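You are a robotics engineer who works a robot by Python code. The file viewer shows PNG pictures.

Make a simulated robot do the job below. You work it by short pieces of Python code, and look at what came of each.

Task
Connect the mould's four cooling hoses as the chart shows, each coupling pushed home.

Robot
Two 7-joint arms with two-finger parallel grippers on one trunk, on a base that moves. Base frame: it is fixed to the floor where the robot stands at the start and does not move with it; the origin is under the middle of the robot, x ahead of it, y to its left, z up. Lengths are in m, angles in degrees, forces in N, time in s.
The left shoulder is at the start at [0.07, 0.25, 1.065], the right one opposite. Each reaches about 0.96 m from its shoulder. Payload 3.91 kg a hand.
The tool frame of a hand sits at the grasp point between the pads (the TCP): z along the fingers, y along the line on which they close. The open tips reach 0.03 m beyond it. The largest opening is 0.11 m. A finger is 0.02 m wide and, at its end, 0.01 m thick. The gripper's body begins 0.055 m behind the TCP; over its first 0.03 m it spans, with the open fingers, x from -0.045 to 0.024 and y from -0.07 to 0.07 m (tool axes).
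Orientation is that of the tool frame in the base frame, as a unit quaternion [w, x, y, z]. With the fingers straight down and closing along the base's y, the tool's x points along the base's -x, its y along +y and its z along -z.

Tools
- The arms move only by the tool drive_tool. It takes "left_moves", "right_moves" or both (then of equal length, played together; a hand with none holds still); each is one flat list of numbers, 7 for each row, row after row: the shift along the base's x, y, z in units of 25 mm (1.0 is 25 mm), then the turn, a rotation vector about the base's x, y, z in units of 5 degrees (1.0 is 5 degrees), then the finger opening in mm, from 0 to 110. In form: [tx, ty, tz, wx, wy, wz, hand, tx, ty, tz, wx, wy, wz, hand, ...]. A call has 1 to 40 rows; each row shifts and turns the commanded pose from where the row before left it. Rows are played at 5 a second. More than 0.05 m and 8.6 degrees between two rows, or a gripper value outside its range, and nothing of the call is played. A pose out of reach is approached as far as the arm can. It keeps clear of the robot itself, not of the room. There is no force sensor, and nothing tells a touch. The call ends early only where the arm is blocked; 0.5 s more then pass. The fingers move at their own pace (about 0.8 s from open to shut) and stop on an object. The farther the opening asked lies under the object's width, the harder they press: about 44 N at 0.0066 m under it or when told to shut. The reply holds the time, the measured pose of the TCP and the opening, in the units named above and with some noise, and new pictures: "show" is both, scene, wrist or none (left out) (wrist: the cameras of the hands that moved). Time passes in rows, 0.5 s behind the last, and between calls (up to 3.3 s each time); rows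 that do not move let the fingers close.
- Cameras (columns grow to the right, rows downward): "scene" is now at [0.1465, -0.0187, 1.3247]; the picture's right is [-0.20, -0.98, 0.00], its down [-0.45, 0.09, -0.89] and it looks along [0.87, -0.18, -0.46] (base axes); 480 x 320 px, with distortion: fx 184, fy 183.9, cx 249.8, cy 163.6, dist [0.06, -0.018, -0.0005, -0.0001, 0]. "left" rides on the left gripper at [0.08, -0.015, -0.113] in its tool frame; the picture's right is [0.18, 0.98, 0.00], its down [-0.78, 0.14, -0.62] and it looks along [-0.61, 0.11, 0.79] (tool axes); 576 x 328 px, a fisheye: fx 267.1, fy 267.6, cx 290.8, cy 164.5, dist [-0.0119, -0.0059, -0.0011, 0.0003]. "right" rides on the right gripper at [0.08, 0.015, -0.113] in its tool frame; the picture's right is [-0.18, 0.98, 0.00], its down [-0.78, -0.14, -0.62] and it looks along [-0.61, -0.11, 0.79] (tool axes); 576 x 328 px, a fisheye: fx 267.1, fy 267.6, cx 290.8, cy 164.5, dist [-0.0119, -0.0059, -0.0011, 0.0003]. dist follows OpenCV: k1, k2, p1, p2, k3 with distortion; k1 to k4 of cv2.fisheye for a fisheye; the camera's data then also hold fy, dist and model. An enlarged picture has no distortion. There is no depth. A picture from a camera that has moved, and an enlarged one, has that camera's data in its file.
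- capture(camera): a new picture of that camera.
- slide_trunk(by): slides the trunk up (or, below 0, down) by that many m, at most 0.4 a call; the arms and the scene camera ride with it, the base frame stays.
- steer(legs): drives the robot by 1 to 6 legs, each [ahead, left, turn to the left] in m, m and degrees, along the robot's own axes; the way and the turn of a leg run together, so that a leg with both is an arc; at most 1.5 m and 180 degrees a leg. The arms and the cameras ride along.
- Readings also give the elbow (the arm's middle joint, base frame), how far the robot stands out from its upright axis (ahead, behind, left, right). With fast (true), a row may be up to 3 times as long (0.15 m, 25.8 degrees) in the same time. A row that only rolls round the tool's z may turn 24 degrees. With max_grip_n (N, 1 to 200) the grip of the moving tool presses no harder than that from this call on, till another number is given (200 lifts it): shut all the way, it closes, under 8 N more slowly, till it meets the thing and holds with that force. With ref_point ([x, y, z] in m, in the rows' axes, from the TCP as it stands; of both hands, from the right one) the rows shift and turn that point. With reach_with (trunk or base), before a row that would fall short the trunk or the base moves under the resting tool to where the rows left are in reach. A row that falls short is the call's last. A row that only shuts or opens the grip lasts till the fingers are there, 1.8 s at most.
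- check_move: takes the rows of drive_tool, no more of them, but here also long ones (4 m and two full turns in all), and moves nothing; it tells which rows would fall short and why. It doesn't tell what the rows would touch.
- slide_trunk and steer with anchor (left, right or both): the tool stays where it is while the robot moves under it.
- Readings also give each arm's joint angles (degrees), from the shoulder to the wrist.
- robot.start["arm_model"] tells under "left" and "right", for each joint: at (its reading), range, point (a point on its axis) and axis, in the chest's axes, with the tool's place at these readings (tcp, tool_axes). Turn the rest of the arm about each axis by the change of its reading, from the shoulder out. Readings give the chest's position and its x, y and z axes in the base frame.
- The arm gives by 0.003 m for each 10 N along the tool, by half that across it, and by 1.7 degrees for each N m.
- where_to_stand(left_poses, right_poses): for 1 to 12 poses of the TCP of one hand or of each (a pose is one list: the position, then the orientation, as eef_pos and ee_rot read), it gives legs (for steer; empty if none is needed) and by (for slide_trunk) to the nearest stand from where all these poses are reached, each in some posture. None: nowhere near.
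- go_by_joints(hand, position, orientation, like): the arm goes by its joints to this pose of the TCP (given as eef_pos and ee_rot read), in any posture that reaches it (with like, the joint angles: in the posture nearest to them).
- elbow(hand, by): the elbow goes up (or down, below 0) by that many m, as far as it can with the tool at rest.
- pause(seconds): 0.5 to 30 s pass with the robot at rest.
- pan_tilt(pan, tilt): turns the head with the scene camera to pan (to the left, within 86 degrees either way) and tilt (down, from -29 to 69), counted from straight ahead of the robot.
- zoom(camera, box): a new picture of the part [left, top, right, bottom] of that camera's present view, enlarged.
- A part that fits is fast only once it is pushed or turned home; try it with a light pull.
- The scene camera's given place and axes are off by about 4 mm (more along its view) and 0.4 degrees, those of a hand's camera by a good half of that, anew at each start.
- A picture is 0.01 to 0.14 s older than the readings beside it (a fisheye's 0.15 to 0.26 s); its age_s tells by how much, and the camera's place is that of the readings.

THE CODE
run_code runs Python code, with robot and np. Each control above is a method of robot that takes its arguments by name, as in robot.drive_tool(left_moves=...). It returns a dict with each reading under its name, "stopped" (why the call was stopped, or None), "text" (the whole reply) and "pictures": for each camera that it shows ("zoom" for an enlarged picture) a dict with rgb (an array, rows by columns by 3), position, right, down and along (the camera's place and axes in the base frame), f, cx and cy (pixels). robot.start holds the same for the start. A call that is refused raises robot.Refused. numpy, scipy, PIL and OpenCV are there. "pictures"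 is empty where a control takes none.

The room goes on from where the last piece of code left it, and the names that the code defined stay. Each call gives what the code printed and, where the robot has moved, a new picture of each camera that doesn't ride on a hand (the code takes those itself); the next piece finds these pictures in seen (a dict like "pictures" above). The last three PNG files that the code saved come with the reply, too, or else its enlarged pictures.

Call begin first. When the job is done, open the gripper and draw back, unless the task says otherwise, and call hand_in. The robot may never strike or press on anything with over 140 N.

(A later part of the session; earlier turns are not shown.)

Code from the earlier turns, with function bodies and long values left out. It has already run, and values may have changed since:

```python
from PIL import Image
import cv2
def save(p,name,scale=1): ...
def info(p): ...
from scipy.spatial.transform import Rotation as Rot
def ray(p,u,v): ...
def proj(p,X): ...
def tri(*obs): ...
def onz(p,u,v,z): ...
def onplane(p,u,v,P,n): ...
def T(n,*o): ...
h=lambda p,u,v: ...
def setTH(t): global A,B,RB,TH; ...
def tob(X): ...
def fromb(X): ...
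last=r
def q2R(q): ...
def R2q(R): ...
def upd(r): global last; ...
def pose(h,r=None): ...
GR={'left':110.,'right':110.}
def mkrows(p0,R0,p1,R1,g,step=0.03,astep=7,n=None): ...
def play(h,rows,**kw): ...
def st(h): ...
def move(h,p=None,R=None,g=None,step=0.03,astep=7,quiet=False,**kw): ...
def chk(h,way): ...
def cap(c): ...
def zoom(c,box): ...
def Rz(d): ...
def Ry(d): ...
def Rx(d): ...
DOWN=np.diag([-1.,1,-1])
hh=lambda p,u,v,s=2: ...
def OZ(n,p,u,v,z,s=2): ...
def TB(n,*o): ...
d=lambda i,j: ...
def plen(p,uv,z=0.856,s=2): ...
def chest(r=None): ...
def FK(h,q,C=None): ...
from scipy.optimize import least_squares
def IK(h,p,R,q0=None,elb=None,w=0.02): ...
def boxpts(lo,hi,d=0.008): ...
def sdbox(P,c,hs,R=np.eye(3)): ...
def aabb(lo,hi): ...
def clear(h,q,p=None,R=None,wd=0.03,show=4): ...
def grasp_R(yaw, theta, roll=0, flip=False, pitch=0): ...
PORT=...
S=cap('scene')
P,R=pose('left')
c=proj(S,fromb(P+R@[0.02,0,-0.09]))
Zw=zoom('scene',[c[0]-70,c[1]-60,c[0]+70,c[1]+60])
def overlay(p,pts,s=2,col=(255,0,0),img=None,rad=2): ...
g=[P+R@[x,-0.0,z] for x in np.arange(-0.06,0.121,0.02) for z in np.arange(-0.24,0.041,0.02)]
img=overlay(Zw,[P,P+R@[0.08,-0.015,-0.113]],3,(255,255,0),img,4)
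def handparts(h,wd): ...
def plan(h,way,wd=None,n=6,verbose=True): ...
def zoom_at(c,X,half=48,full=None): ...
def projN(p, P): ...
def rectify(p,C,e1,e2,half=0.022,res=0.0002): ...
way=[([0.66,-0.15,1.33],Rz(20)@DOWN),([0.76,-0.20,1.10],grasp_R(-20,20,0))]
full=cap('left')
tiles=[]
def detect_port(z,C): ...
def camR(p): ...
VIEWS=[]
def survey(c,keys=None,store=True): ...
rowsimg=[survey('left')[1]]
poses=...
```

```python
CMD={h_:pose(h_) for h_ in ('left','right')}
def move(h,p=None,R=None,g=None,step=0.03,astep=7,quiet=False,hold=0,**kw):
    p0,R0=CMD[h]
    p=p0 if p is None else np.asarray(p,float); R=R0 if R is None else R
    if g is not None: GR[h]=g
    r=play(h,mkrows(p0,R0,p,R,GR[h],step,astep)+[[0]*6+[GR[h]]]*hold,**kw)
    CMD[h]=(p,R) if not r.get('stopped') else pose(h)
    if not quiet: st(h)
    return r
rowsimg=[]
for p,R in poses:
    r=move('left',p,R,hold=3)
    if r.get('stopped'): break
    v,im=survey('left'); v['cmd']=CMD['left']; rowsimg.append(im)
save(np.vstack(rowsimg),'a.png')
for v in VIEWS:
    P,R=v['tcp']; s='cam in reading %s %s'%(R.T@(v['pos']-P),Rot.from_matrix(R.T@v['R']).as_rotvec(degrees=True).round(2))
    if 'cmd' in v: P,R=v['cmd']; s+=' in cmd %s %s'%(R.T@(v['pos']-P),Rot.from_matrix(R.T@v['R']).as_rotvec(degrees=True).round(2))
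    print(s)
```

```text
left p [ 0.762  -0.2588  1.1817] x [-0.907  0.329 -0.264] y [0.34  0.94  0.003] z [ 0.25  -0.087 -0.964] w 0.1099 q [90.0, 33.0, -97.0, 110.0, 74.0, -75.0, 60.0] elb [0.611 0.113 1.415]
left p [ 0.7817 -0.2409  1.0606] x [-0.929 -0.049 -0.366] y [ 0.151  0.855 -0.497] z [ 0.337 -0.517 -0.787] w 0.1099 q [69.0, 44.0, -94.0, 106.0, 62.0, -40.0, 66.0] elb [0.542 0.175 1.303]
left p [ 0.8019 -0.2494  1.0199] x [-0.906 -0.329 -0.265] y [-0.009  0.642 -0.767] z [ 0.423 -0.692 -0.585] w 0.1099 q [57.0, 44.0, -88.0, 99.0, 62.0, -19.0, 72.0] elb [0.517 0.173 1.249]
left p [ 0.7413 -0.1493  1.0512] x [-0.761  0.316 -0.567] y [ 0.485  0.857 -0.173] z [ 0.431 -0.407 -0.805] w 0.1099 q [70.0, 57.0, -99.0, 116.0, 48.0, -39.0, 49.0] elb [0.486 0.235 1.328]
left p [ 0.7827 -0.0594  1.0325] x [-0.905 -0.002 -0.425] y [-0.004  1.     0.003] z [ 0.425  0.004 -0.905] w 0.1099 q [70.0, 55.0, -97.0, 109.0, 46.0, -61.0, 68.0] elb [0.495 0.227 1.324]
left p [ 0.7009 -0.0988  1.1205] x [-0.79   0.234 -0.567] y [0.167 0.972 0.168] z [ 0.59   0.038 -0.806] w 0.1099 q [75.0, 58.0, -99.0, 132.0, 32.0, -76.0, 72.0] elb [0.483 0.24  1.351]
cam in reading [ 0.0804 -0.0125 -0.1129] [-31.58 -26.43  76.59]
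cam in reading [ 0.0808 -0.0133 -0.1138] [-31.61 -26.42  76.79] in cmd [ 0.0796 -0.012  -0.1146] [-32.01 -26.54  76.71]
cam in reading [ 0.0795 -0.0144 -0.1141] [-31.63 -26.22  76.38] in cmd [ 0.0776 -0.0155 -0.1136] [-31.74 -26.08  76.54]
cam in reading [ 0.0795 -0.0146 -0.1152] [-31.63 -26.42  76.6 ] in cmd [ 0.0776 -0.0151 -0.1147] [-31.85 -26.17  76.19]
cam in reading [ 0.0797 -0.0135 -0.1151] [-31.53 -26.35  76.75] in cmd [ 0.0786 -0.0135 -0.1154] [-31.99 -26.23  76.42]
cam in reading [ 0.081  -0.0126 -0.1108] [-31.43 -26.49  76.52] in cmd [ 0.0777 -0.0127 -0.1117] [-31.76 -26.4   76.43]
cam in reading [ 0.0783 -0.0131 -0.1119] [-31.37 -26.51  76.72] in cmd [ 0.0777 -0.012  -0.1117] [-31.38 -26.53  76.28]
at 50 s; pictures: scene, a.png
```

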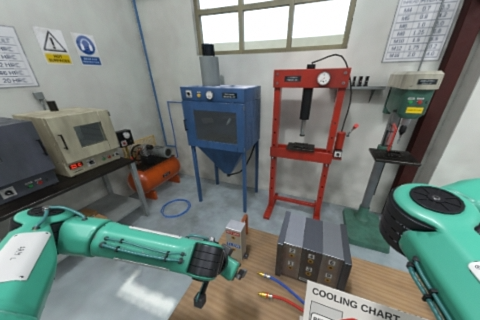

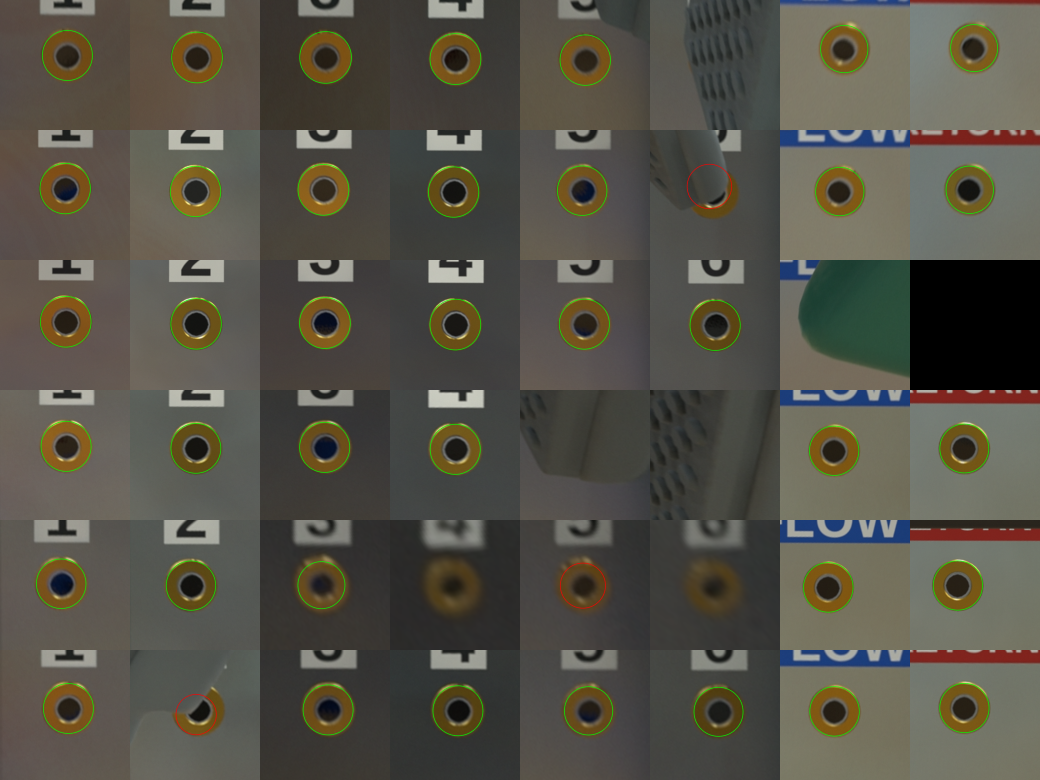

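```python
del VIEWS[5]['obs'][3]
def BA(views,src='pic',verbose=True):
    cams=sorted({v['cam'] for v in views}); keys=[k for k in PORT]
    def campose(v,x):
        d=x[6*cams.index(v['cam']):][:6]
        if src=='pic': P,R=v['pos'],v['R']
        else:
            p,Rt=v[src]; P=p+Rt@np.array([.08,-.015,-.113]); R=Rt@Rot.from_rotvec([-31.55,-26.4,76.6],degrees=True).as_matrix()
        return P+R@d[:3]/1000,R@Rot.from_rotvec(d[3:],degrees=True).as_matrix()
    def f(x):
        X=x[6*len(cams):].reshape(-1,3); e=[]
        for v in views:
            P,R=campose(v,x)
            for k,w in v['obs'].items():
                D=R.T@(X[keys.index(k)]-P); e+=list((D-w*(D@w))*1000)
        for i in range(len(cams)): e+=list(x[6*i:6*i+3]/3*.15)+list(x[6*i+3:6*i+6]/.4*.15)
        e+=list((X-np.array([PORT[k] for k in keys])).ravel())
        return np.array(e)
    s=least_squares(f,np.concatenate([np.zeros(6*len(cams)),np.array([PORT[k] for k in keys]).ravel()]),x_scale='jac')
    n=sum(len(v['obs']) for v in views); E=np.linalg.norm(s.fun[:3*n].reshape(-1,3),axis=1)
    X=s.x[6*len(cams):].reshape(-1,3)
    if verbose:
        print(src,'rms mm',np.sqrt((E**2).mean()).round(3),'max',E.max().round(2))
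        for i,c in enumerate(cams): print(c,s.x[6*i:6*i+6].round(2))
    return {c:s.x[6*i:6*i+6] for i,c in enumerate(cams)},dict(zip(keys,X)),E
for src in ('pic','cmd','tcp'):
    cal,X,E=BA(VIEWS[1:] if src=='cmd' else VIEWS,src)
    if src=='pic':
        for k in X: print(k,X[k])
```

```text
pic rms mm 0.988 max 2.53
left [-0.26 -2.58 -3.78  0.17 -0.04 -0.41]
1 [ 0.9052 -0.2898  0.9149]
2 [ 0.9055 -0.2892  0.9895]
3 [ 0.9035 -0.3639  0.9162]
4 [ 0.9037 -0.3634  0.9908]
5 [ 0.9019 -0.4374  0.9179]
6 [ 0.9037 -0.4393  0.9911]
F [ 0.9065 -0.0207  0.9135]
R [ 0.9067 -0.0202  0.9881]
cmd rms mm 0.95 max 1.93
left [-1.61  1.54 -5.39  0.21  0.62 -0.15]
tcp rms mm 1.155 max 2.89
left [ 0.49 -5.23 -3.9  -0.32 -0.22 -0.18]
at 50 s; pictures: none, as the robot has not moved
```

```python
def BA2(views,sp=1.0,sr=0.15,so=0.12):
    cams=sorted({v['cam'] for v in views}); keys=list(PORT); nc=len(cams); nv=len(views)
    def cp(v,d):
        return v['pos']+v['R']@d[:3]/1000,v['R']@Rot.from_rotvec(d[3:],degrees=True).as_matrix()
    def f(x):
        X=x[6*nc+6*nv:].reshape(-1,3)/1000; e=[]
        for i,v in enumerate(views):
            P,R=cp(v,x[6*cams.index(v['cam']):][:6]+x[6*nc+6*i:][:6])
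            for k,w in v['obs'].items():
                D=R.T@(X[keys.index(k)]-P); e+=list((D-w*(D@w))*1000/so)
        for i in range(nc): e+=list(x[6*i:6*i+3]/2.5)+list(x[6*i+3:6*i+6]/.25)
        for i in range(nv): d=x[6*nc+6*i:][:6]; e+=list(d[:3]/sp)+list(d[3:]/sr)
        e+=list((X-np.array([PORT[k] for k in keys])).ravel())
        return np.array(e)
    s=least_squares(f,np.concatenate([np.zeros(6*nc+6*nv),np.array([PORT[k] for k in keys]).ravel()*1000]))
    n=sum(len(v['obs']) for v in views); E=np.linalg.norm(s.fun[:3*n].reshape(-1,3),axis=1)*so
    print('rms',np.sqrt((E**2).mean()).round(3),E.max().round(2))
    for i,c in enumerate(cams): print(c,s.x[6*i:6*i+6].round(2))
    for i,v in enumerate(views):
        P,R=cp(v,s.x[6*cams.index(v['cam']):][:6]+s.x[6*nc+6*i:][:6]); v['fit']=(P,R); t=''
        for nm in ('tcp','cmd'):
            if nm in v: p,Rt=v[nm]; t+=' %s %s %s'%(nm,(Rt.T@(P-p)*1000).round(1),Rot.from_matrix(Rt.T@R).as_rotvec(degrees=True).round(2))
        print(v['cam'],s.x[6*nc+6*i:][:6].round(2),t)
    X=s.x[6*nc+6*nv:].reshape(-1,3)/1000
    for k,x in zip(keys,X): print(k,x)
    return {c:s.x[6*i:6*i+6] for i,c in enumerate(cams)},dict(zip(keys,X))
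cal,X=BA2(VIEWS)
```

```text
rms 0.055 0.1
left [-0.42 -0.93 -2.54  0.16  0.09 -0.16]
left [ 0.37  0.81 -1.64  0.08  0.25 -0.17]  tcp [  83.   -13.1 -116.2] [-31.5  -26.06  76.2 ]
left [-0.42 -0.52  0.46 -0.05 -0.04 -0.01]  tcp [  83.   -14.5 -114.6] [-31.49 -26.35  76.63] cmd [  81.8  -13.2 -115.3] [-31.89 -26.47  76.55]
left [ 0.23  0.    0.08  0.06 -0.1   0.05]  tcp [  81.6  -15.  -115.5] [-31.41 -26.1   76.31] cmd [  79.8  -16.1 -115. ] [-31.51 -25.97  76.47]
left [-0.04  0.22  0.67  0.01  0.03 -0.05]  tcp [  81.1  -15.3 -116.2] [-31.5  -26.25  76.39] cmd [  79.2  -15.9 -115.7] [-31.72 -26.    75.98]
left [ 0.28 -0.92  0.19  0.01 -0.07 -0.04]  tcp [  82.6  -14.1 -115.8] [-31.34 -26.27  76.58] cmd [  81.4  -14.2 -116.1] [-31.79 -26.15  76.25]
left [-0.91  0.72 -0.31 -0.03 -0.06  0.11]  tcp [  82.7  -14.2 -113. ] [-31.32 -26.4   76.48] cmd [  79.4  -14.3 -113.8] [-31.65 -26.3   76.4 ]
left [ 0.42 -0.46  0.15 -0.03  0.02  0.05]  tcp [  80.9  -13.6 -112.9] [-31.3  -26.35  76.6 ] cmd [  80.2  -12.4 -112.7] [-31.31 -26.37  76.17]
1 [ 0.9071 -0.2888  0.9151]
2 [ 0.9073 -0.2886  0.9899]
3 [ 0.9068 -0.3636  0.915 ]
4 [ 0.9069 -0.3635  0.9899]
5 [ 0.9062 -0.4383  0.9152]
6 [ 0.9058 -0.4377  0.9903]
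F [ 0.9089 -0.0195  0.9147]
R [ 0.9089 -0.0194  0.9896]
at 50 s; pictures: none, as the robot has not moved
```

```python
for k,(b,z) in {1:(-.2887,.915),2:(-.2887,.99),3:(-.3635,.915),4:(-.3635,.99),5:(-.4383,.915),6:(-.4383,.99),'F':(-.0195,.9147),'R':(-.0195,.9897)}.items():
    PORT[k]=np.array([0.9072+0.006*(b+.289),b,z])
CAL={'left':cal['left'],'right':np.zeros(6),'scene':np.zeros(6)}
def setpose(p,P,R):
    p=dict(p); p['position']=fromb(P); M=RB@R; p['right'],p['down'],p['along']=M[:,0],M[:,1],M[:,2]; return p
def corr(p,d):
    R=camR(p); return setpose(p,tob(p['position'])+R@d[:3]/1000,R@Rot.from_rotvec(d[3:],degrees=True).as_matrix())
def locate(c,keys=None,sp=1.2,sr=0.2,verbose=True):
    v,im=survey(c,keys,store=False); d0=CAL[c]
    def f(d):
        P=v['pos']+v['R']@d[:3]/1000;R=v['R']@Rot.from_rotvec(d[3:],degrees=True).as_matrix(); e=[]
        for k,w in v['obs'].items():
            D=R.T@(PORT[k]-P); e+=list((D-w*(D@w))*1000/.15)
        return np.array(e+list((d-d0)[:3]/sp)+list((d-d0)[3:]/sr))
    s=least_squares(f,d0.copy())
    if verbose: print('locate',c,list(v['obs']),(s.x-d0).round(2),'res',(np.abs(s.fun[:-6]).max()*.15).round(2) if v['obs'] else None)
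    return s.x,v,im
PLUG=[(0.0,0.0015,0.003),(0.0015,0.016,0.004),(0.016,0.046,0.0085),(0.046,0.059,0.0064)]
def circ(tip,d,s,r,n=24):
    e1=np.cross(d,[0,0,1.]) if abs(d[2])<.95 else np.cross(d,[1.,0,0]); e1/=np.linalg.norm(e1); e2=np.cross(d,e1); t=np.linspace(0,2*np.pi,n,endpoint=False)[:,None]
    return tip-d*s+r*(np.cos(t)*e1+np.sin(t)*e2)
def hull(p,tip,d,s0,s1,r,sc=1):
    uv=(projN(p,np.vstack([circ(tip,d,s0,r),circ(tip,d,s1,r)]))+.5)*sc-.5
    return cv2.convexHull((uv*16).round().astype(np.int32))
def drawplug(p,tip,d,s=2,img=None,col=(0,255,0)):
    if img is None: img=overlay(p,[],s)
    for s0,s1,r in PLUG: cv2.polylines(img,[hull(p,tip,d,s0,s1,r,s)],True,col,1,cv2.LINE_AA,4)
    return img
def brass(p):
    f=cv2.GaussianBlur(p['rgb'].astype(np.float32),(0,0),1.0)
    sc=((f[...,0]+f[...,1])/2-f[...,2])/(f.sum(2)/3+10)
    return np.clip((sc-0.5)/0.2,0,1)*(f[...,1]>0.55*f[...,0])
from scipy.optimize import minimize
def udir(yaw,pitch=0): return Rz(yaw)@Ry(-pitch)@np.array([1.,0,0])
def fitflat(p,ctr,yaw,z=0.8585,search=True):
    M=brass(p).astype(np.float32); M=cv2.morphologyEx(M,cv2.MORPH_CLOSE,np.ones((9,9),np.uint8)); W=M*2-1
    def cost(x):
        d=udir(x[2]); tip=np.array([x[0]/1000,x[1]/1000,z])+d*0.031; m=np.zeros(M.shape,np.uint8)
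        for s0,s1,r in PLUG[:2]+[(0.016,0.046,0.0085)]: cv2.fillConvexPoly(m,hull(p,tip,d,s0,s1,r),255,cv2.LINE_AA,4)
        b=np.zeros(M.shape,np.uint8); cv2.fillConvexPoly(b,hull(p,tip,d,0.036,0.06,0.0085),255,cv2.LINE_AA,4)
        w=m/255.*(1-b/255.)
        return -float((w*W).sum())
    x0=np.array([ctr[0]*1000,ctr[1]*1000,yaw])
    if search:
        c=[x0+[i,j,0] for i in range(-12,13,4) for j in range(-12,13,4)]; x0=min(c,key=cost)
    for stp in (3,1):
        x0=minimize(cost,x0,method='Nelder-Mead',options=dict(initial_simplex=np.vstack([x0,x0+np.diag([stp,stp,3*stp])]),xatol=.03,fatol=.5)).x
    return np.array([x0[0]/1000,x0[1]/1000,z]),x0[2]
Rg=grasp_R(96,25); ctr=np.array([0.797,-0.214,0.8585])
way=[([0.72,-0.10,1.10],grasp_R(45,25)),(ctr-Rg[:,2]*0.027+[0,0.02,0.08],Rg)]
GR['left']=45
plan('left',way+[(ctr-Rg[:,2]*0.027+[0,0.0,0.03],Rg)])
```

```text
plan [ 0.72 -0.1   1.1 ] err 0.0 q [69.0, 47.0, -88.0, 118.0, 49.0, -97.0, 117.0] min (156, 'fing', 'manif')
 plan [ 0.798 -0.205  0.963] err 0.0 q [59.0, 17.0, -82.0, 73.0, 50.0, -102.0, 153.0] min (19, 'wrist', 'chart')
 plan [ 0.798 -0.225  0.913] err 0.0 q [56.0, 12.0, -84.0, 65.0, 48.0, -97.0, 152.0] min (10, 'wrist', 'chart')
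at 50 s; pictures: none, as the robot has not moved
```

```python
Rg=grasp_R(96,0,flip=True)
way=[([0.78,-0.15,1.10],Rz(-50)@DOWN),(ctr+[0,0.025,0.12],Rg)]
plan('left',way+[(ctr+[0,0,0.022],Rg)])
for p,R in way: move('left',p,R,g=45)
upd(robot.pause(seconds=0.5))
d,v,im=locate('left')
z=corr(zoom_at('left',ctr,half=60),d)
c,yw=fitflat(z,ctr,96); print(c,yw)
save(drawplug(z,c+udir(yw)*0.031,udir(yw),s=1),'a.png'); save(cap('left'),'b.png',1.5)
```

```text
plan [ 0.78 -0.15  1.1 ] err 0.0 q [83.0, 40.0, -98.0, 98.0, 82.0, -78.0, 10.0] min (118, 'fing', 'plateL')
 plan [ 0.797 -0.189  0.978] err 0.0 q [74.0, 30.0, -103.0, 85.0, 77.0, -68.0, -25.0] min (28, 'body', 'plateL')
 plan [ 0.797 -0.214  0.881] err 0.0 q [66.0, 22.0, -105.0, 72.0, 74.0, -61.0, -27.0] min (1, 'fing', 'bench')
left p [ 0.7832 -0.1498  1.1   ] x [-0.644  0.765 -0.   ] y [ 0.765  0.644 -0.002] z [-0.001 -0.002 -1.   ] w 0.0442 q [84.0, 40.0, -99.0, 98.0, 83.0, -77.0, 10.0] elb [0.579 0.152 1.376]
left p [ 0.8001 -0.1858  0.9782] x [-0.103  0.995 -0.004] y [ 0.995  0.103 -0.003] z [-0.002 -0.004 -1.   ] w 0.0442 q [76.0, 30.0, -105.0, 86.0, 78.0, -67.0, -24.0] elb [0.606 0.096 1.321]
locate left [] [0. 0. 0. 0. 0. 0.] res None
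[ 0.7986 -0.2123  0.8585] 100.65928152611306
at 55 s; pictures: scene, a.png, b.png
```

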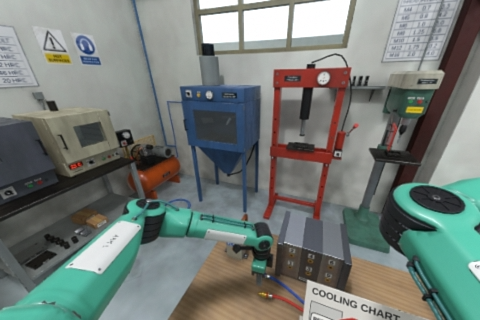

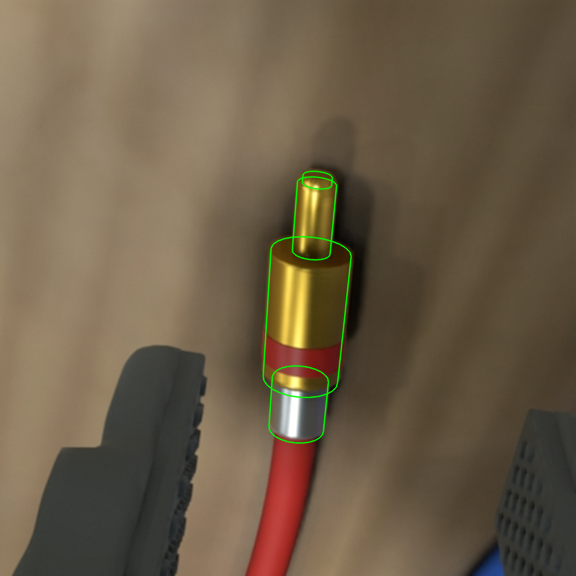

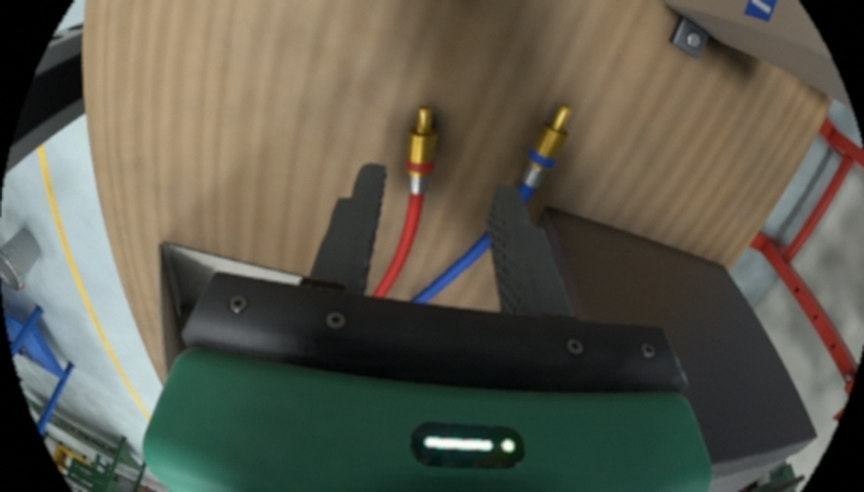

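```python
CMD['left']=(CMD['left'][0]+[0.002,0.001,0.0007],CMD['left'][1])
Rg=grasp_R(yw,0,flip=True)
move('left',c+[0,0,0.05],Rg,g=36)
move('left',c+[0,0,0.0235],Rg,step=0.01,hold=1)
za=zoom('left',[220,70,360,210])
move('left',g=0,hold=2)
zb=zoom('left',[220,70,360,210])
save(np.hstack([za['rgb'],zb['rgb']]),'a.png')
```

```text
left p [ 0.7999 -0.2133  0.9078] x [-0.186  0.983 -0.002] y [0.983 0.186 0.001] z [ 0.001 -0.002 -1.   ] w 0.0356 q [70.0, 24.0, -106.0, 77.0, 76.0, -62.0, -20.0] elb [0.612 0.059 1.276]
left p [ 0.7989 -0.2123  0.8814] x [-0.186  0.983 -0.002] y [0.983 0.186 0.001] z [ 0.001 -0.002 -1.   ] w 0.0356 q [67.0, 23.0, -106.0, 74.0, 75.0, -60.0, -21.0] elb [0.606 0.049 1.259]
left p [ 0.7991 -0.212   0.8815] x [-0.186  0.983 -0.002] y [0.983 0.186 0.001] z [ 0.001 -0.002 -1.   ] w 0.0163 q [67.0, 23.0, -106.0, 74.0, 75.0, -61.0, -21.0] elb [0.606 0.049 1.259]
at 59 s; pictures: scene, a.png
```

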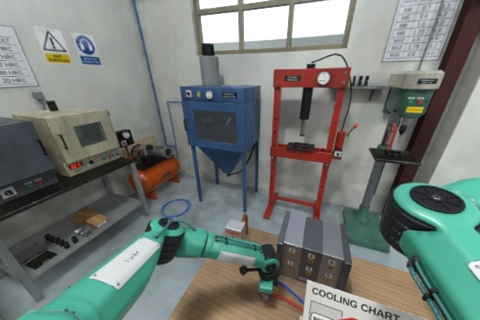

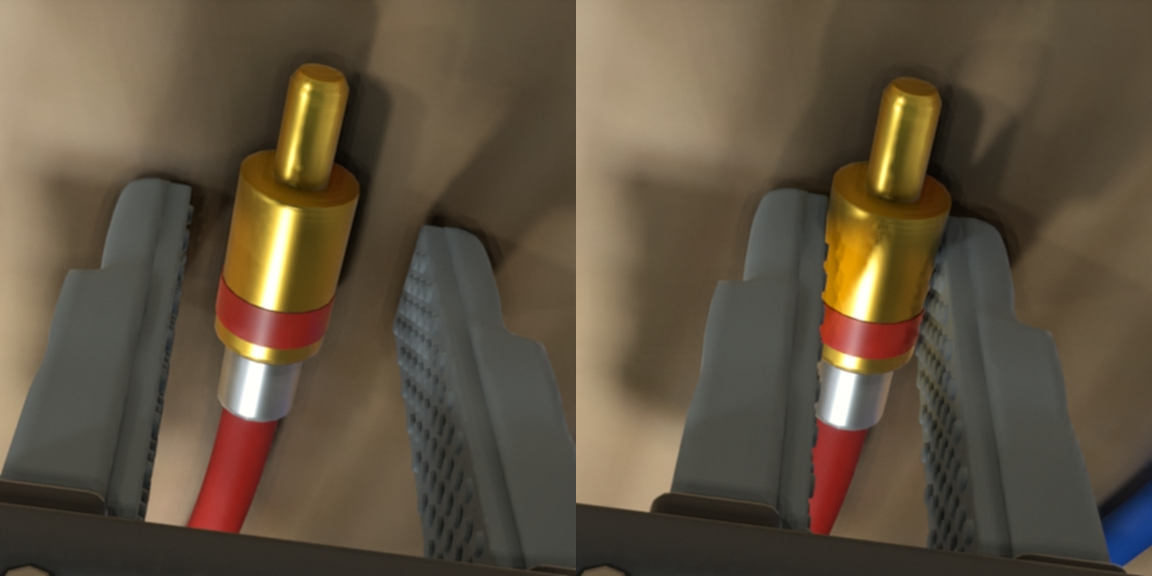

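```python
upd(robot.pan_tilt(pan=0,tilt=55))
move('left',[0.79,-0.19,0.95],step=0.02)
move('left',[0.75,-0.02,1.08],Rg,step=0.02,hold=2)
zb2=zoom('left',[220,70,360,210])
save(np.hstack([zb['rgb'],zb2['rgb']]),'a.png',0.8)
save(cap('left'),'b.png',1.5)
save(zoom('scene',[120,90,400,277]),'c.png',2)
```

```text
left p [ 0.7918 -0.1903  0.9496] x [-0.186  0.983 -0.001] y [ 0.983  0.186 -0.002] z [-0.002 -0.001 -1.   ] w 0.0163 q [73.0, 30.0, -105.0, 84.0, 76.0, -65.0, -19.0] elb [0.602 0.09  1.303]
left p [ 0.75   -0.02    1.0808] x [-0.186  0.983 -0.002] y [0.983 0.186 0.001] z [ 0.001 -0.002 -1.   ] w 0.0163 q [84.0, 56.0, -104.0, 104.0, 82.0, -73.0, -30.0] elb [0.498 0.234 1.385]
at 65 s; pictures: scene, a.png, b.png, c.png
```

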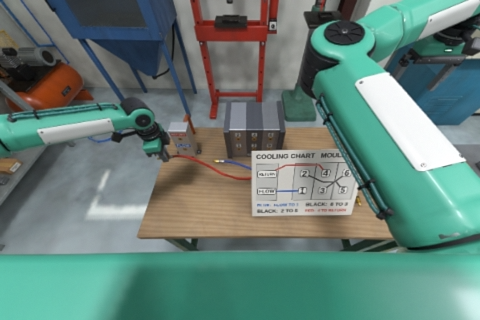

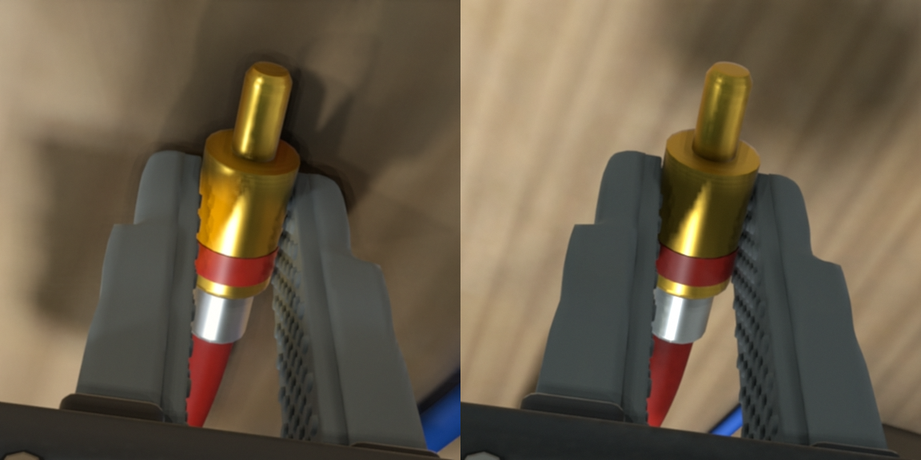

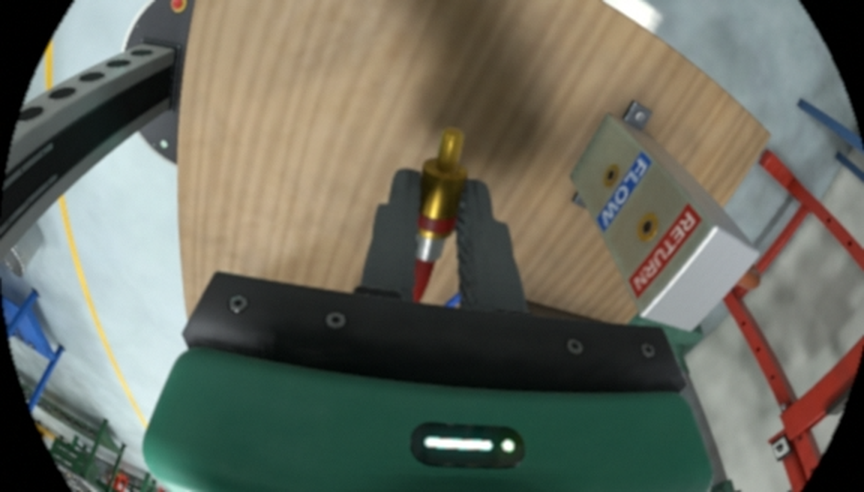

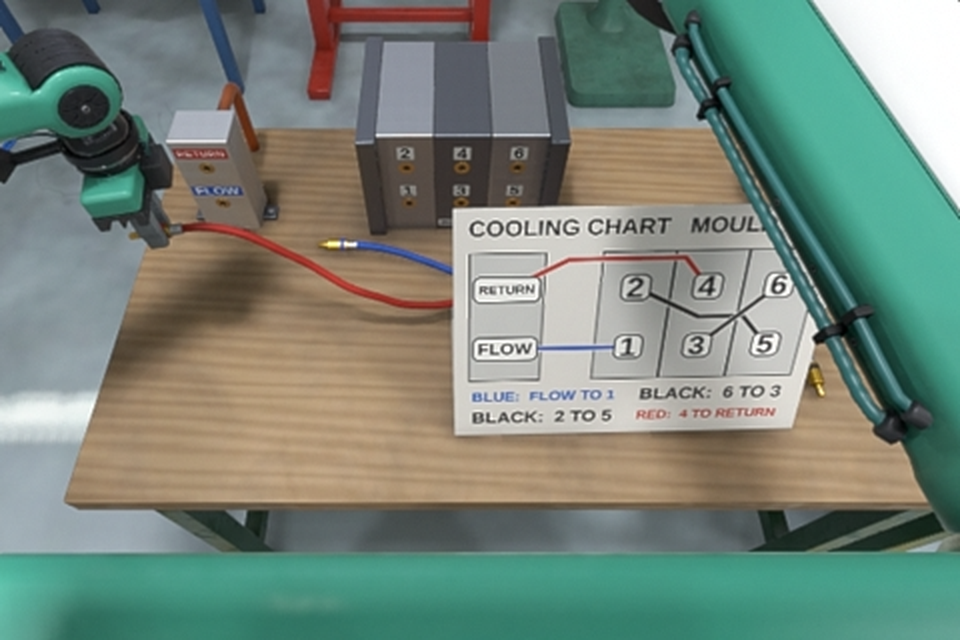

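```python
way=[([0.75,0.08,1.22],Rg),([0.72,0.12,1.36],Rg)]
plan('left',way); chk('left',way)
move('left',*way[0],step=0.02); move('left',*way[1],step=0.02,hold=3)
upd(robot.pan_tilt(pan=15,tilt=48))
save(cap('scene'),'c.png',2)
```

```text
plan [0.75 0.08 1.22] err 0.0 q [96.0, 67.0, -98.0, 102.0, 92.0, -87.0, -45.0] min (136, 'body', 'manif')
 plan [0.72 0.12 1.36] err 0.0 q [108.0, 72.0, -92.0, 101.0, 99.0, -104.0, -49.0] min (226, 'fing', 'manif')
4 rows: every row is in reach
left p [0.752  0.0792 1.2219] x [-0.186  0.983 -0.002] y [0.983 0.186 0.001] z [ 0.001 -0.002 -1.   ] w 0.0163 q [94.0, 68.0, -96.0, 103.0, 91.0, -87.0, -44.0] elb [0.433 0.272 1.432]
left p [0.7233 0.1187 1.3605] x [-0.186  0.983  0.   ] y [0.983 0.186 0.   ] z [ 0.  0. -1.] w 0.0163 q [106.0, 72.0, -89.0, 102.0, 98.0, -104.0, -48.0] elb [0.398 0.287 1.458]
at 72 s; pictures: scene, c.png
```

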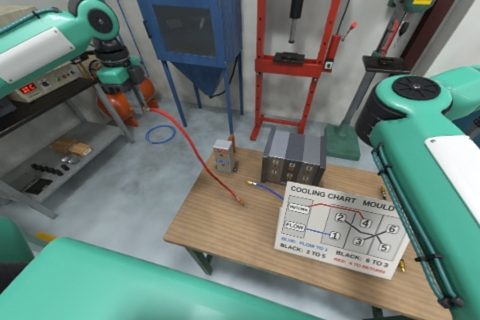

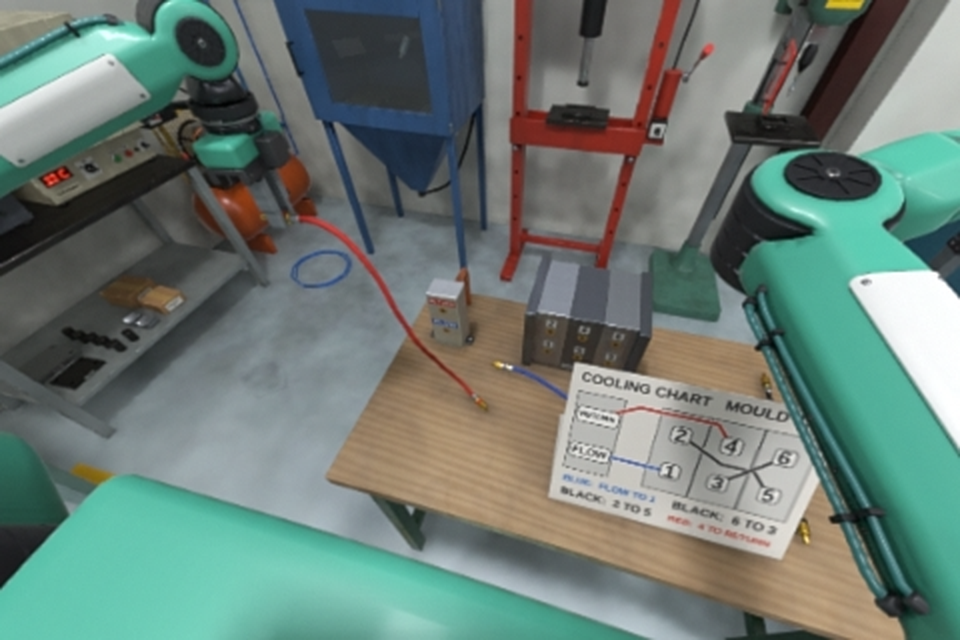

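```python
def trunk(by):
    z0=last['chest position'][2]; upd(robot.slide_trunk(by=by)); dz=last['chest position'][2]-z0
    for h_ in CMD: CMD[h_]=(CMD[h_][0]+[0,0,by],CMD[h_][1])
    print('trunk',round(dz,4),last['trunk travel left (down, up)'])
trunk(0.08)
way=[([0.62,-0.05,1.45],Rg),([0.575,-0.33,1.45],grasp_R(92,0,flip=True))]
plan('left',way); chk('left',way)
move('left',*way[0],step=0.015,hold=3)
upd(robot.pan_tilt(pan=10,tilt=55))
save(cap('scene'),'c.png',2)
```

```text
trunk 0.0796 [-0.936, 0.004]
 plan [ 0.62 -0.05  1.45] err 0.0 q [109.0, 65.0, -87.0, 126.0, 109.0, -101.0, -15.0] min (411, 'fing', 'manif')
 plan [ 0.575 -0.33   1.45 ] err 0.0 q [110.0, 21.0, -86.0, 120.0, 112.0, -90.0, 12.0] min (337, 'fing', 'chart')
5 rows: every row is in reach
left p [ 0.6216 -0.0497  1.4517] x [-0.188  0.982 -0.006] y [0.982 0.188 0.001] z [ 0.002 -0.006 -1.   ] w 0.0163 q [109.0, 65.0, -86.0, 127.0, 109.0, -102.0, -15.0] elb [0.441 0.266 1.563]
at 81 s; pictures: scene, c.png
```

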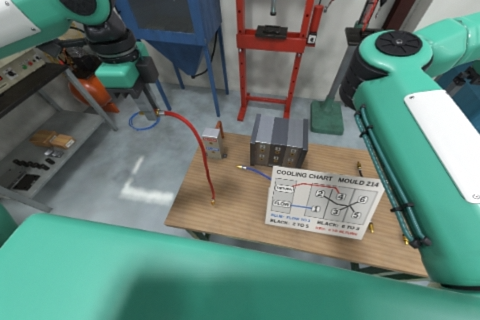

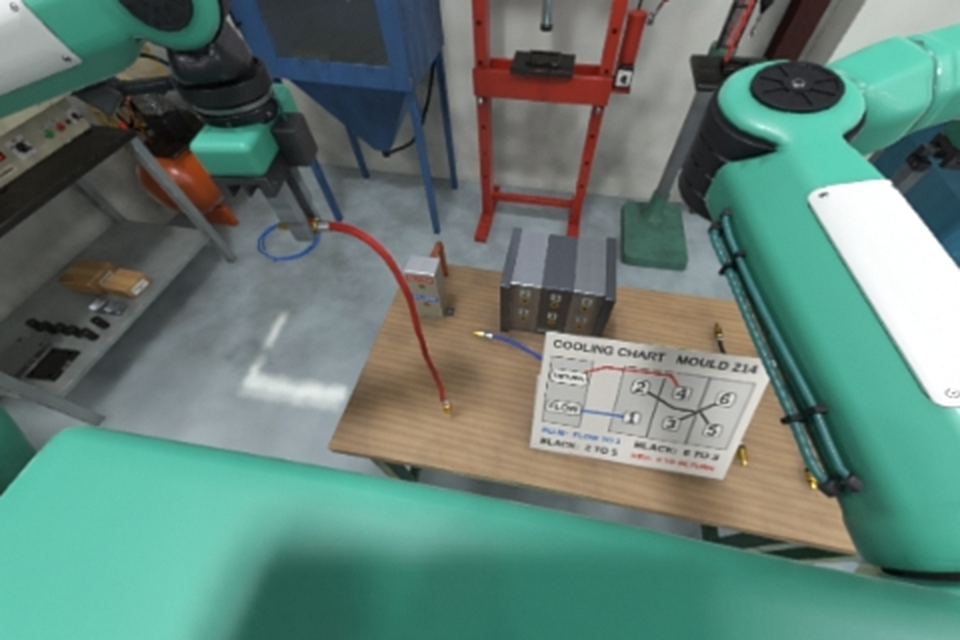

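```python
CMD['right']=pose('right'); st('right')
Ro=Rz(90)@Ry(-15)@DOWN
way=[([0.78,-0.70,1.32],Ro)]
plan('right',way); chk('right',way)
move('right',*way[0],hold=2)
pr=cap('right'); ps=cap('scene'); save(pr,'a.png',2)
zs=zoom('scene',[190,160,280,220]); save(zs,'b.png',2)
```

```text
right p [ 0.8226 -0.8136  1.4028] x [-1.     0.01   0.005] y [ 0.01   1.    -0.003] z [-0.005 -0.003 -1.   ] w 0.1099 q [96.0, -17.0, 86.0, 82.0, 85.0, 97.0, 115.0] elb [ 0.646 -0.492  1.544]
 plan [ 0.78 -0.7   1.32] err 0.0 q [113.0, -23.0, 120.0, 96.0, 77.0, 82.0, 24.0] min (170, 'fing', 'chart')
4 rows: every row is in reach
right p [ 0.7786 -0.702   1.3207] x [-0.002 -0.966 -0.257] y [-1.    -0.     0.009] z [-0.008  0.257 -0.966] w 0.1099 q [123.0, -16.0, 135.0, 97.0, 65.0, 70.0, 28.0] elb [ 0.596 -0.494  1.698]
at 89 s; pictures: scene, a.png, b.png
```

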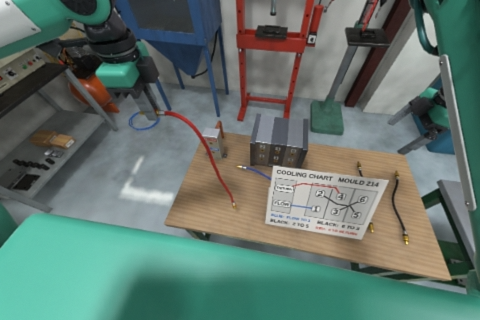

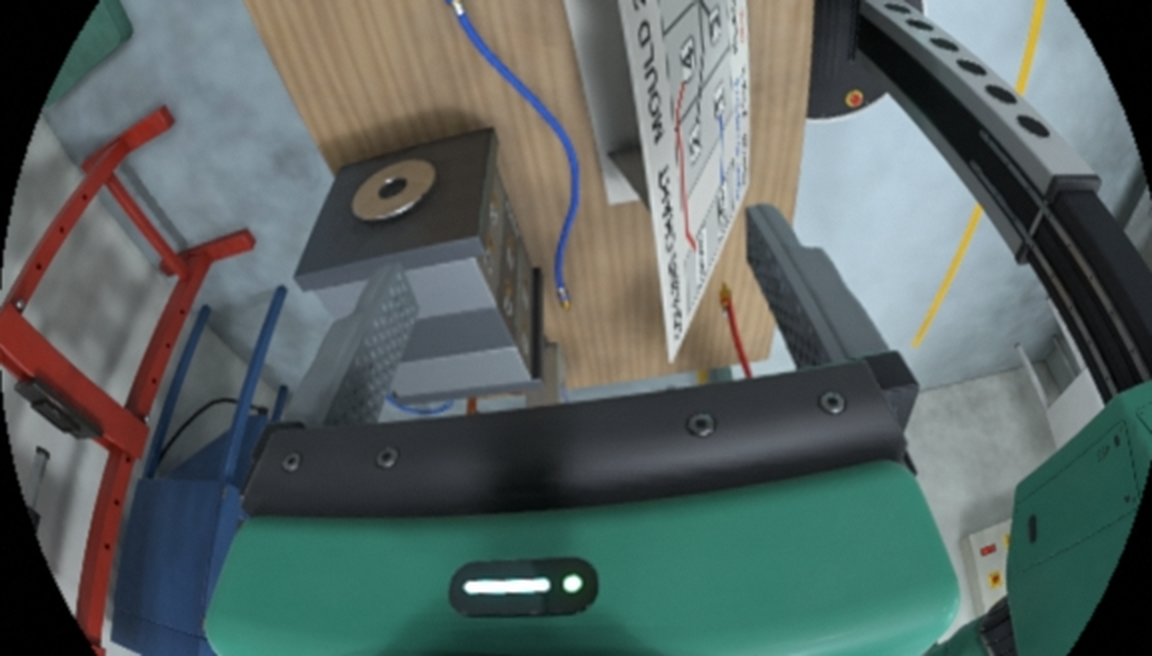

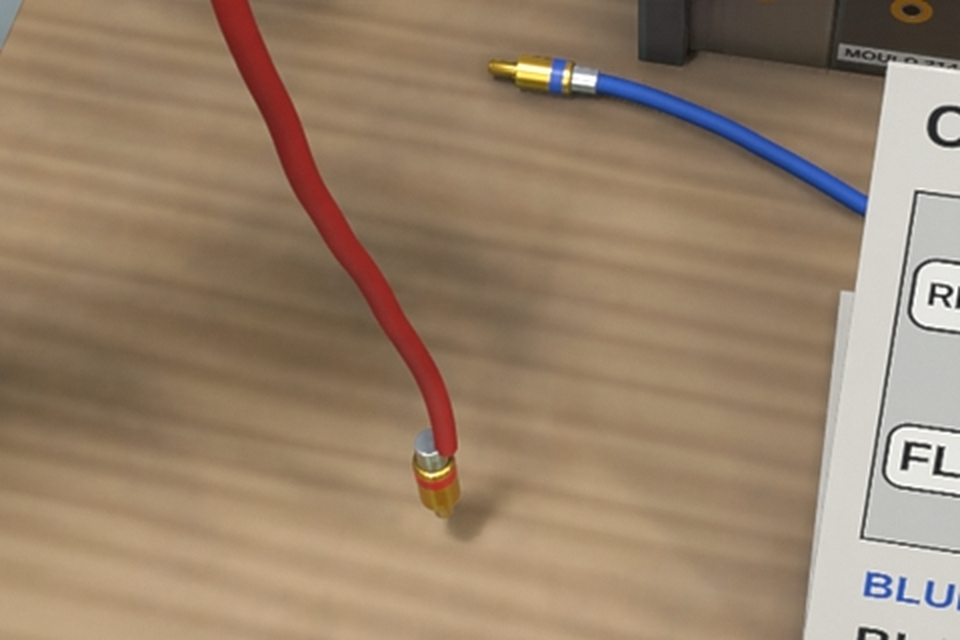

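```python
move('left',[0.565,-0.33,1.46],grasp_R(92,0,flip=True),step=0.008)
upd(robot.pause(seconds=10))
upd(robot.pan_tilt(pan=0,tilt=58))
ims=[]
for i in range(4):
    upd(robot.pause(seconds=0.5)); pr=cap('right'); ps=cap('scene'); ims.append(ps['rgb'][100:260,180:360])
save(np.hstack(ims),'b.png',2); save(pr,'a.png',2)
```

```text
left p [ 0.5671 -0.3308  1.4631] x [-0.037  0.999 -0.003] y [0.999 0.037 0.002] z [ 0.002 -0.003 -1.   ] w 0.0163 q [112.0, 21.0, -85.0, 121.0, 114.0, -90.0, 14.0] elb [0.614 0.037 1.643]
at 114 s; pictures: scene, b.png, a.png
```

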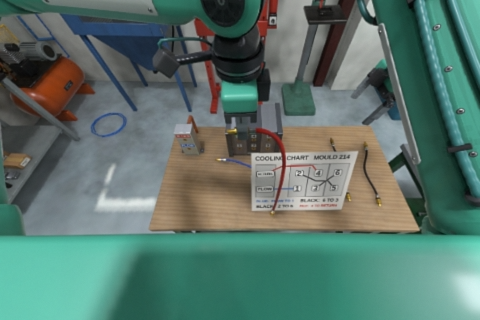

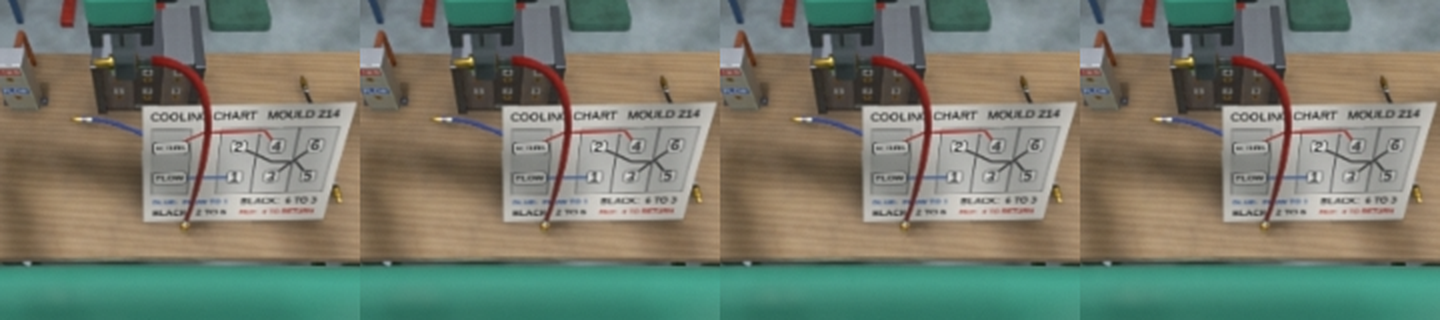

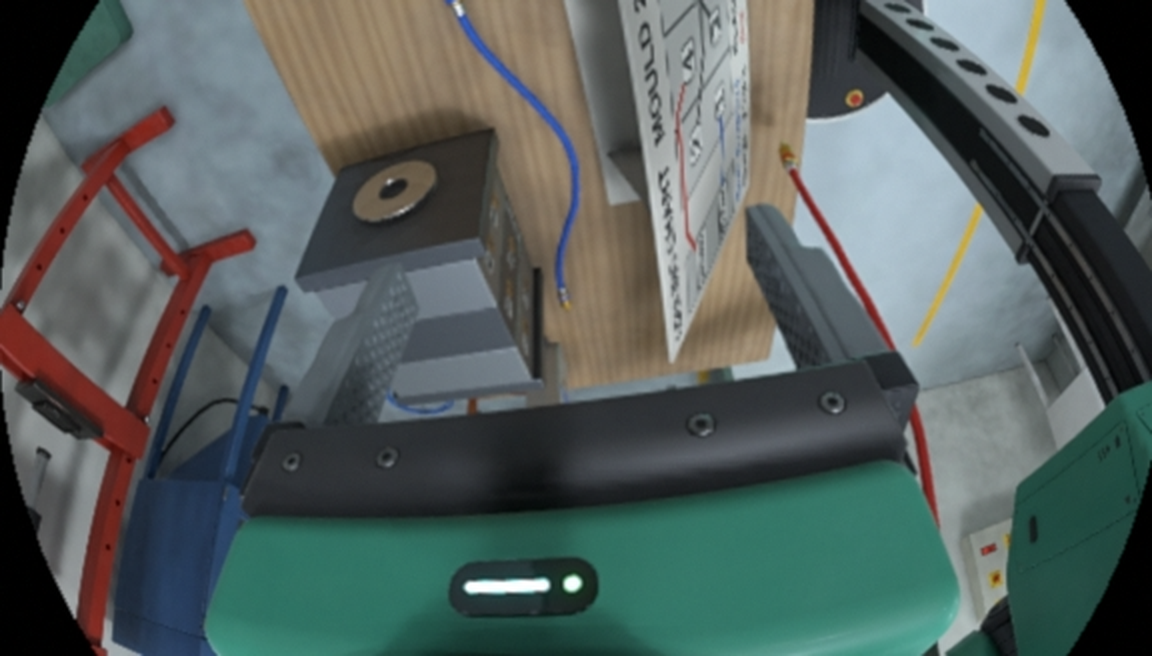

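```python
TB('red free tip',hh(pr,783,147),(ps,180+185/2,100+227/2))
OZ('edge',pr,806,100,0.85);OZ('chartfoot',pr,749,100,0.85)
```

```text
red free tip [ 0.5601 -0.4411  0.9026] [1.1, 1.1]
edge [ 0.5108 -0.474   0.85  ]
chartfoot [ 0.587  -0.4803  0.85  ]
at 114 s; pictures: none, as the robot has not moved
```

```python
Rp=grasp_R(90,0,flip=True)
way=[([0.565,-0.45,1.46],Rp),([0.565,-0.45,1.405],Rp),([0.565,-0.36,1.375],Rp),([0.565,-0.22,1.28],Rp),([0.565,-0.08,1.13],Rp),([0.57,0.02,1.0],Rp),([0.575,0.06,0.89],Rp)]
plan('left',way); chk('left',way)
move('left',*way[0],step=0.006,hold=10)
for p,R in way[1:5]:
    r=move('left',p,R,step=0.012)
    if r.get('stopped'): break
save(cap('right'),'a.png',1.5)
```

```text
plan [ 0.565 -0.45   1.46 ] err 0.0 q [112.0, 3.0, -86.0, 106.0, 112.0, -89.0, 14.0] min (351, 'fing', 'chart')
 plan [ 0.565 -0.45   1.405] err 0.0 q [108.0, 3.0, -91.0, 109.0, 107.0, -85.0, 15.0] min (303, 'fing', 'chart')
 plan [ 0.565 -0.36   1.375] err 0.0 q [106.0, 16.0, -94.0, 122.0, 104.0, -83.0, 15.0] min (278, 'fing', 'chart')
 plan [ 0.565 -0.22   1.28 ] err 0.0 q [99.0, 38.0, -105.0, 135.0, 88.0, -78.0, 7.0] min (239, 'fing', 'chart')
 plan [ 0.565 -0.08   1.13 ] err 0.0 q [86.0, 59.0, -122.0, 132.0, 64.0, -66.0, -11.0] min (240, 'fing', 'chart')
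 plan [0.57 0.02 1.  ] err 0.0 q [76.0, 64.0, -128.0, 115.0, 56.0, -49.0, -23.0] min (120, 'fing', 'bench')
 plan [0.575 0.06  0.89 ] err 0.0 q [65.0, 56.0, -130.0, 96.0, 55.0, -35.0, -26.0] min (10, 'fing', 'bench')
13 rows: left hand would fall short: row 2, 3 (row 2: the arm would meet the other arm; short by 0.055 m and 1.0 degrees; another posture of the arm reaches the last pose; with reach_with the robot looks for a place from which the rows are in reach)
left p [ 0.5644 -0.396   1.4608] x [-0.021  1.    -0.004] y [ 1.     0.021 -0.002] z [-0.002 -0.004 -1.   ] w 0.0163 q [112.0, 11.0, -86.0, 114.0, 113.0, -89.0, 15.0] elb [ 0.629 -0.03   1.653]
left p [ 0.5646 -0.3954  1.4059] x [-0.021  1.    -0.005] y [ 1.     0.021 -0.001] z [-0.001 -0.006 -1.   ] w 0.0163 q [108.0, 11.0, -90.0, 117.0, 107.0, -85.0, 17.0] elb [ 0.642 -0.035  1.618]
left p [ 0.5659 -0.3052  1.3741] x [-0.021  1.    -0.005] y [ 1.     0.021 -0.001] z [-0.001 -0.006 -1.   ] w 0.0163 q [105.0, 25.0, -93.0, 128.0, 103.0, -84.0, 14.0] elb [0.623 0.059 1.6  ]
left p [ 0.5656 -0.1649  1.2811] x [-0.023  1.    -0.007] y [ 1.     0.023 -0.   ] z [-0.    -0.007 -1.   ] w 0.0163 q [97.0, 49.0, -104.0, 139.0, 86.0, -80.0, 1.0] elb [0.539 0.201 1.537]
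left p [ 0.5634 -0.0241  1.1321] x [-0.023  1.    -0.007] y [ 1.     0.023 -0.   ] z [-0.    -0.007 -1.   ] w 0.0163 q [84.0, 70.0, -118.0, 132.0, 64.0, -66.0, -21.0] elb [0.415 0.278 1.478]
at 130 s; pictures: scene, a.png
```

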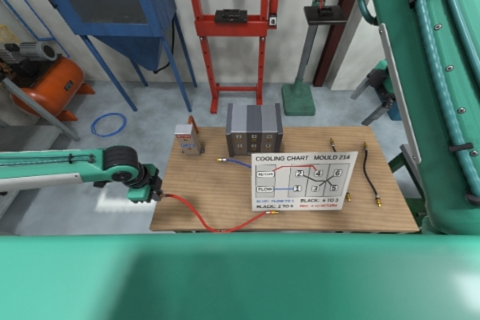

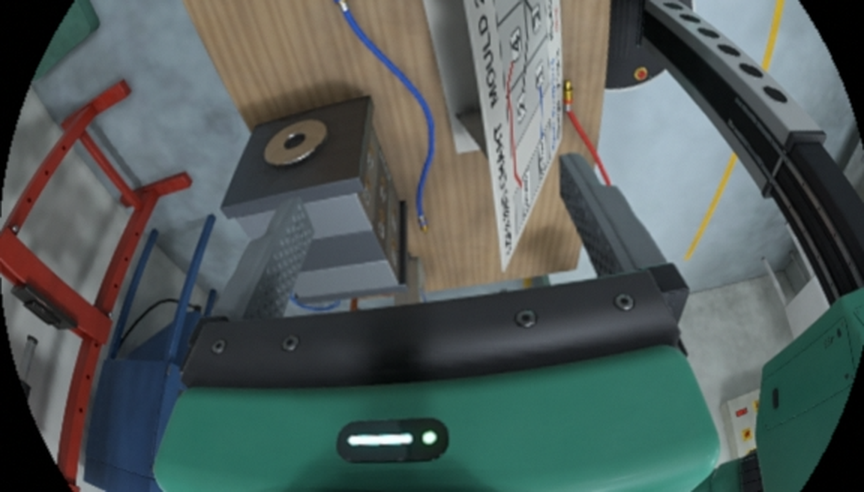

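```python
CMD['left']=(CMD['left'][0]+[0,0.055,0],pose('left')[1])
def move(h,p=None,R=None,g=None,step=0.03,astep=7,quiet=False,hold=0,**kw):
    p0,R0=CMD[h]
    p=p0 if p is None else np.asarray(p,float); R=R0 if R is None else R
    if g is not None: GR[h]=g
    r=play(h,mkrows(p0,R0,p,R,GR[h],step,astep)+[[0]*6+[GR[h]]]*hold,**kw)
    P,Rm=pose(h); e=np.linalg.norm(P-p); ea=np.linalg.norm(Rot.from_matrix(Rm@R.T).as_rotvec(degrees=True))
    CMD[h]=(p,R)
    if r.get('stopped') or e>0.012 or ea>3:
        print('!!! off by',(P-p).round(4),round(ea,1),'|',r['text'][:300].split('clock')[0]); CMD[h]=(P,Rm); r['bad']=True
    if not quiet: st(h)
    return r
def path(h,way,**kw):
    for p,R in way:
        r=move(h,p,R,**kw)
        if r.get('bad'): raise RuntimeError('move fell short')
    return r
way=[([0.66,0.02,1.06],grasp_R(75,0,flip=True)),([0.73,0.05,0.95],grasp_R(60,0,flip=True))]
plan('left',way); chk('left',way)
path('left',way,step=0.012)
upd(robot.pan_tilt(pan=10,tilt=50))
save(zoom('scene',[130,110,370,270]),'a.png',2)
```

```text
plan [0.66 0.02 1.06] err 0.0 q [81.0, 61.0, -120.0, 109.0, 71.0, -56.0, -51.0] min (180, 'fing', 'bench')
 plan [0.73 0.05 0.95] err 0.0 q [71.0, 49.0, -120.0, 82.0, 80.0, -45.0, -79.0] min (70, 'fing', 'bench')
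4 rows: every row is in reach
left p [0.6593 0.0181 1.0623] x [ 0.265  0.964 -0.001] y [ 0.964 -0.265 -0.002] z [-0.002 -0.001 -1.   ] w 0.0163 q [82.0, 62.0, -120.0, 110.0, 71.0, -57.0, -50.0] elb [0.461 0.256 1.462]
left p [0.7296 0.0496 0.9529] x [0.502 0.865 0.001] y [ 0.865 -0.502 -0.001] z [-0.001  0.002 -1.   ] w 0.0163 q [71.0, 50.0, -119.0, 83.0, 79.0, -45.0, -79.0] elb [0.516 0.207 1.409]
at 138 s; pictures: scene, a.png
```

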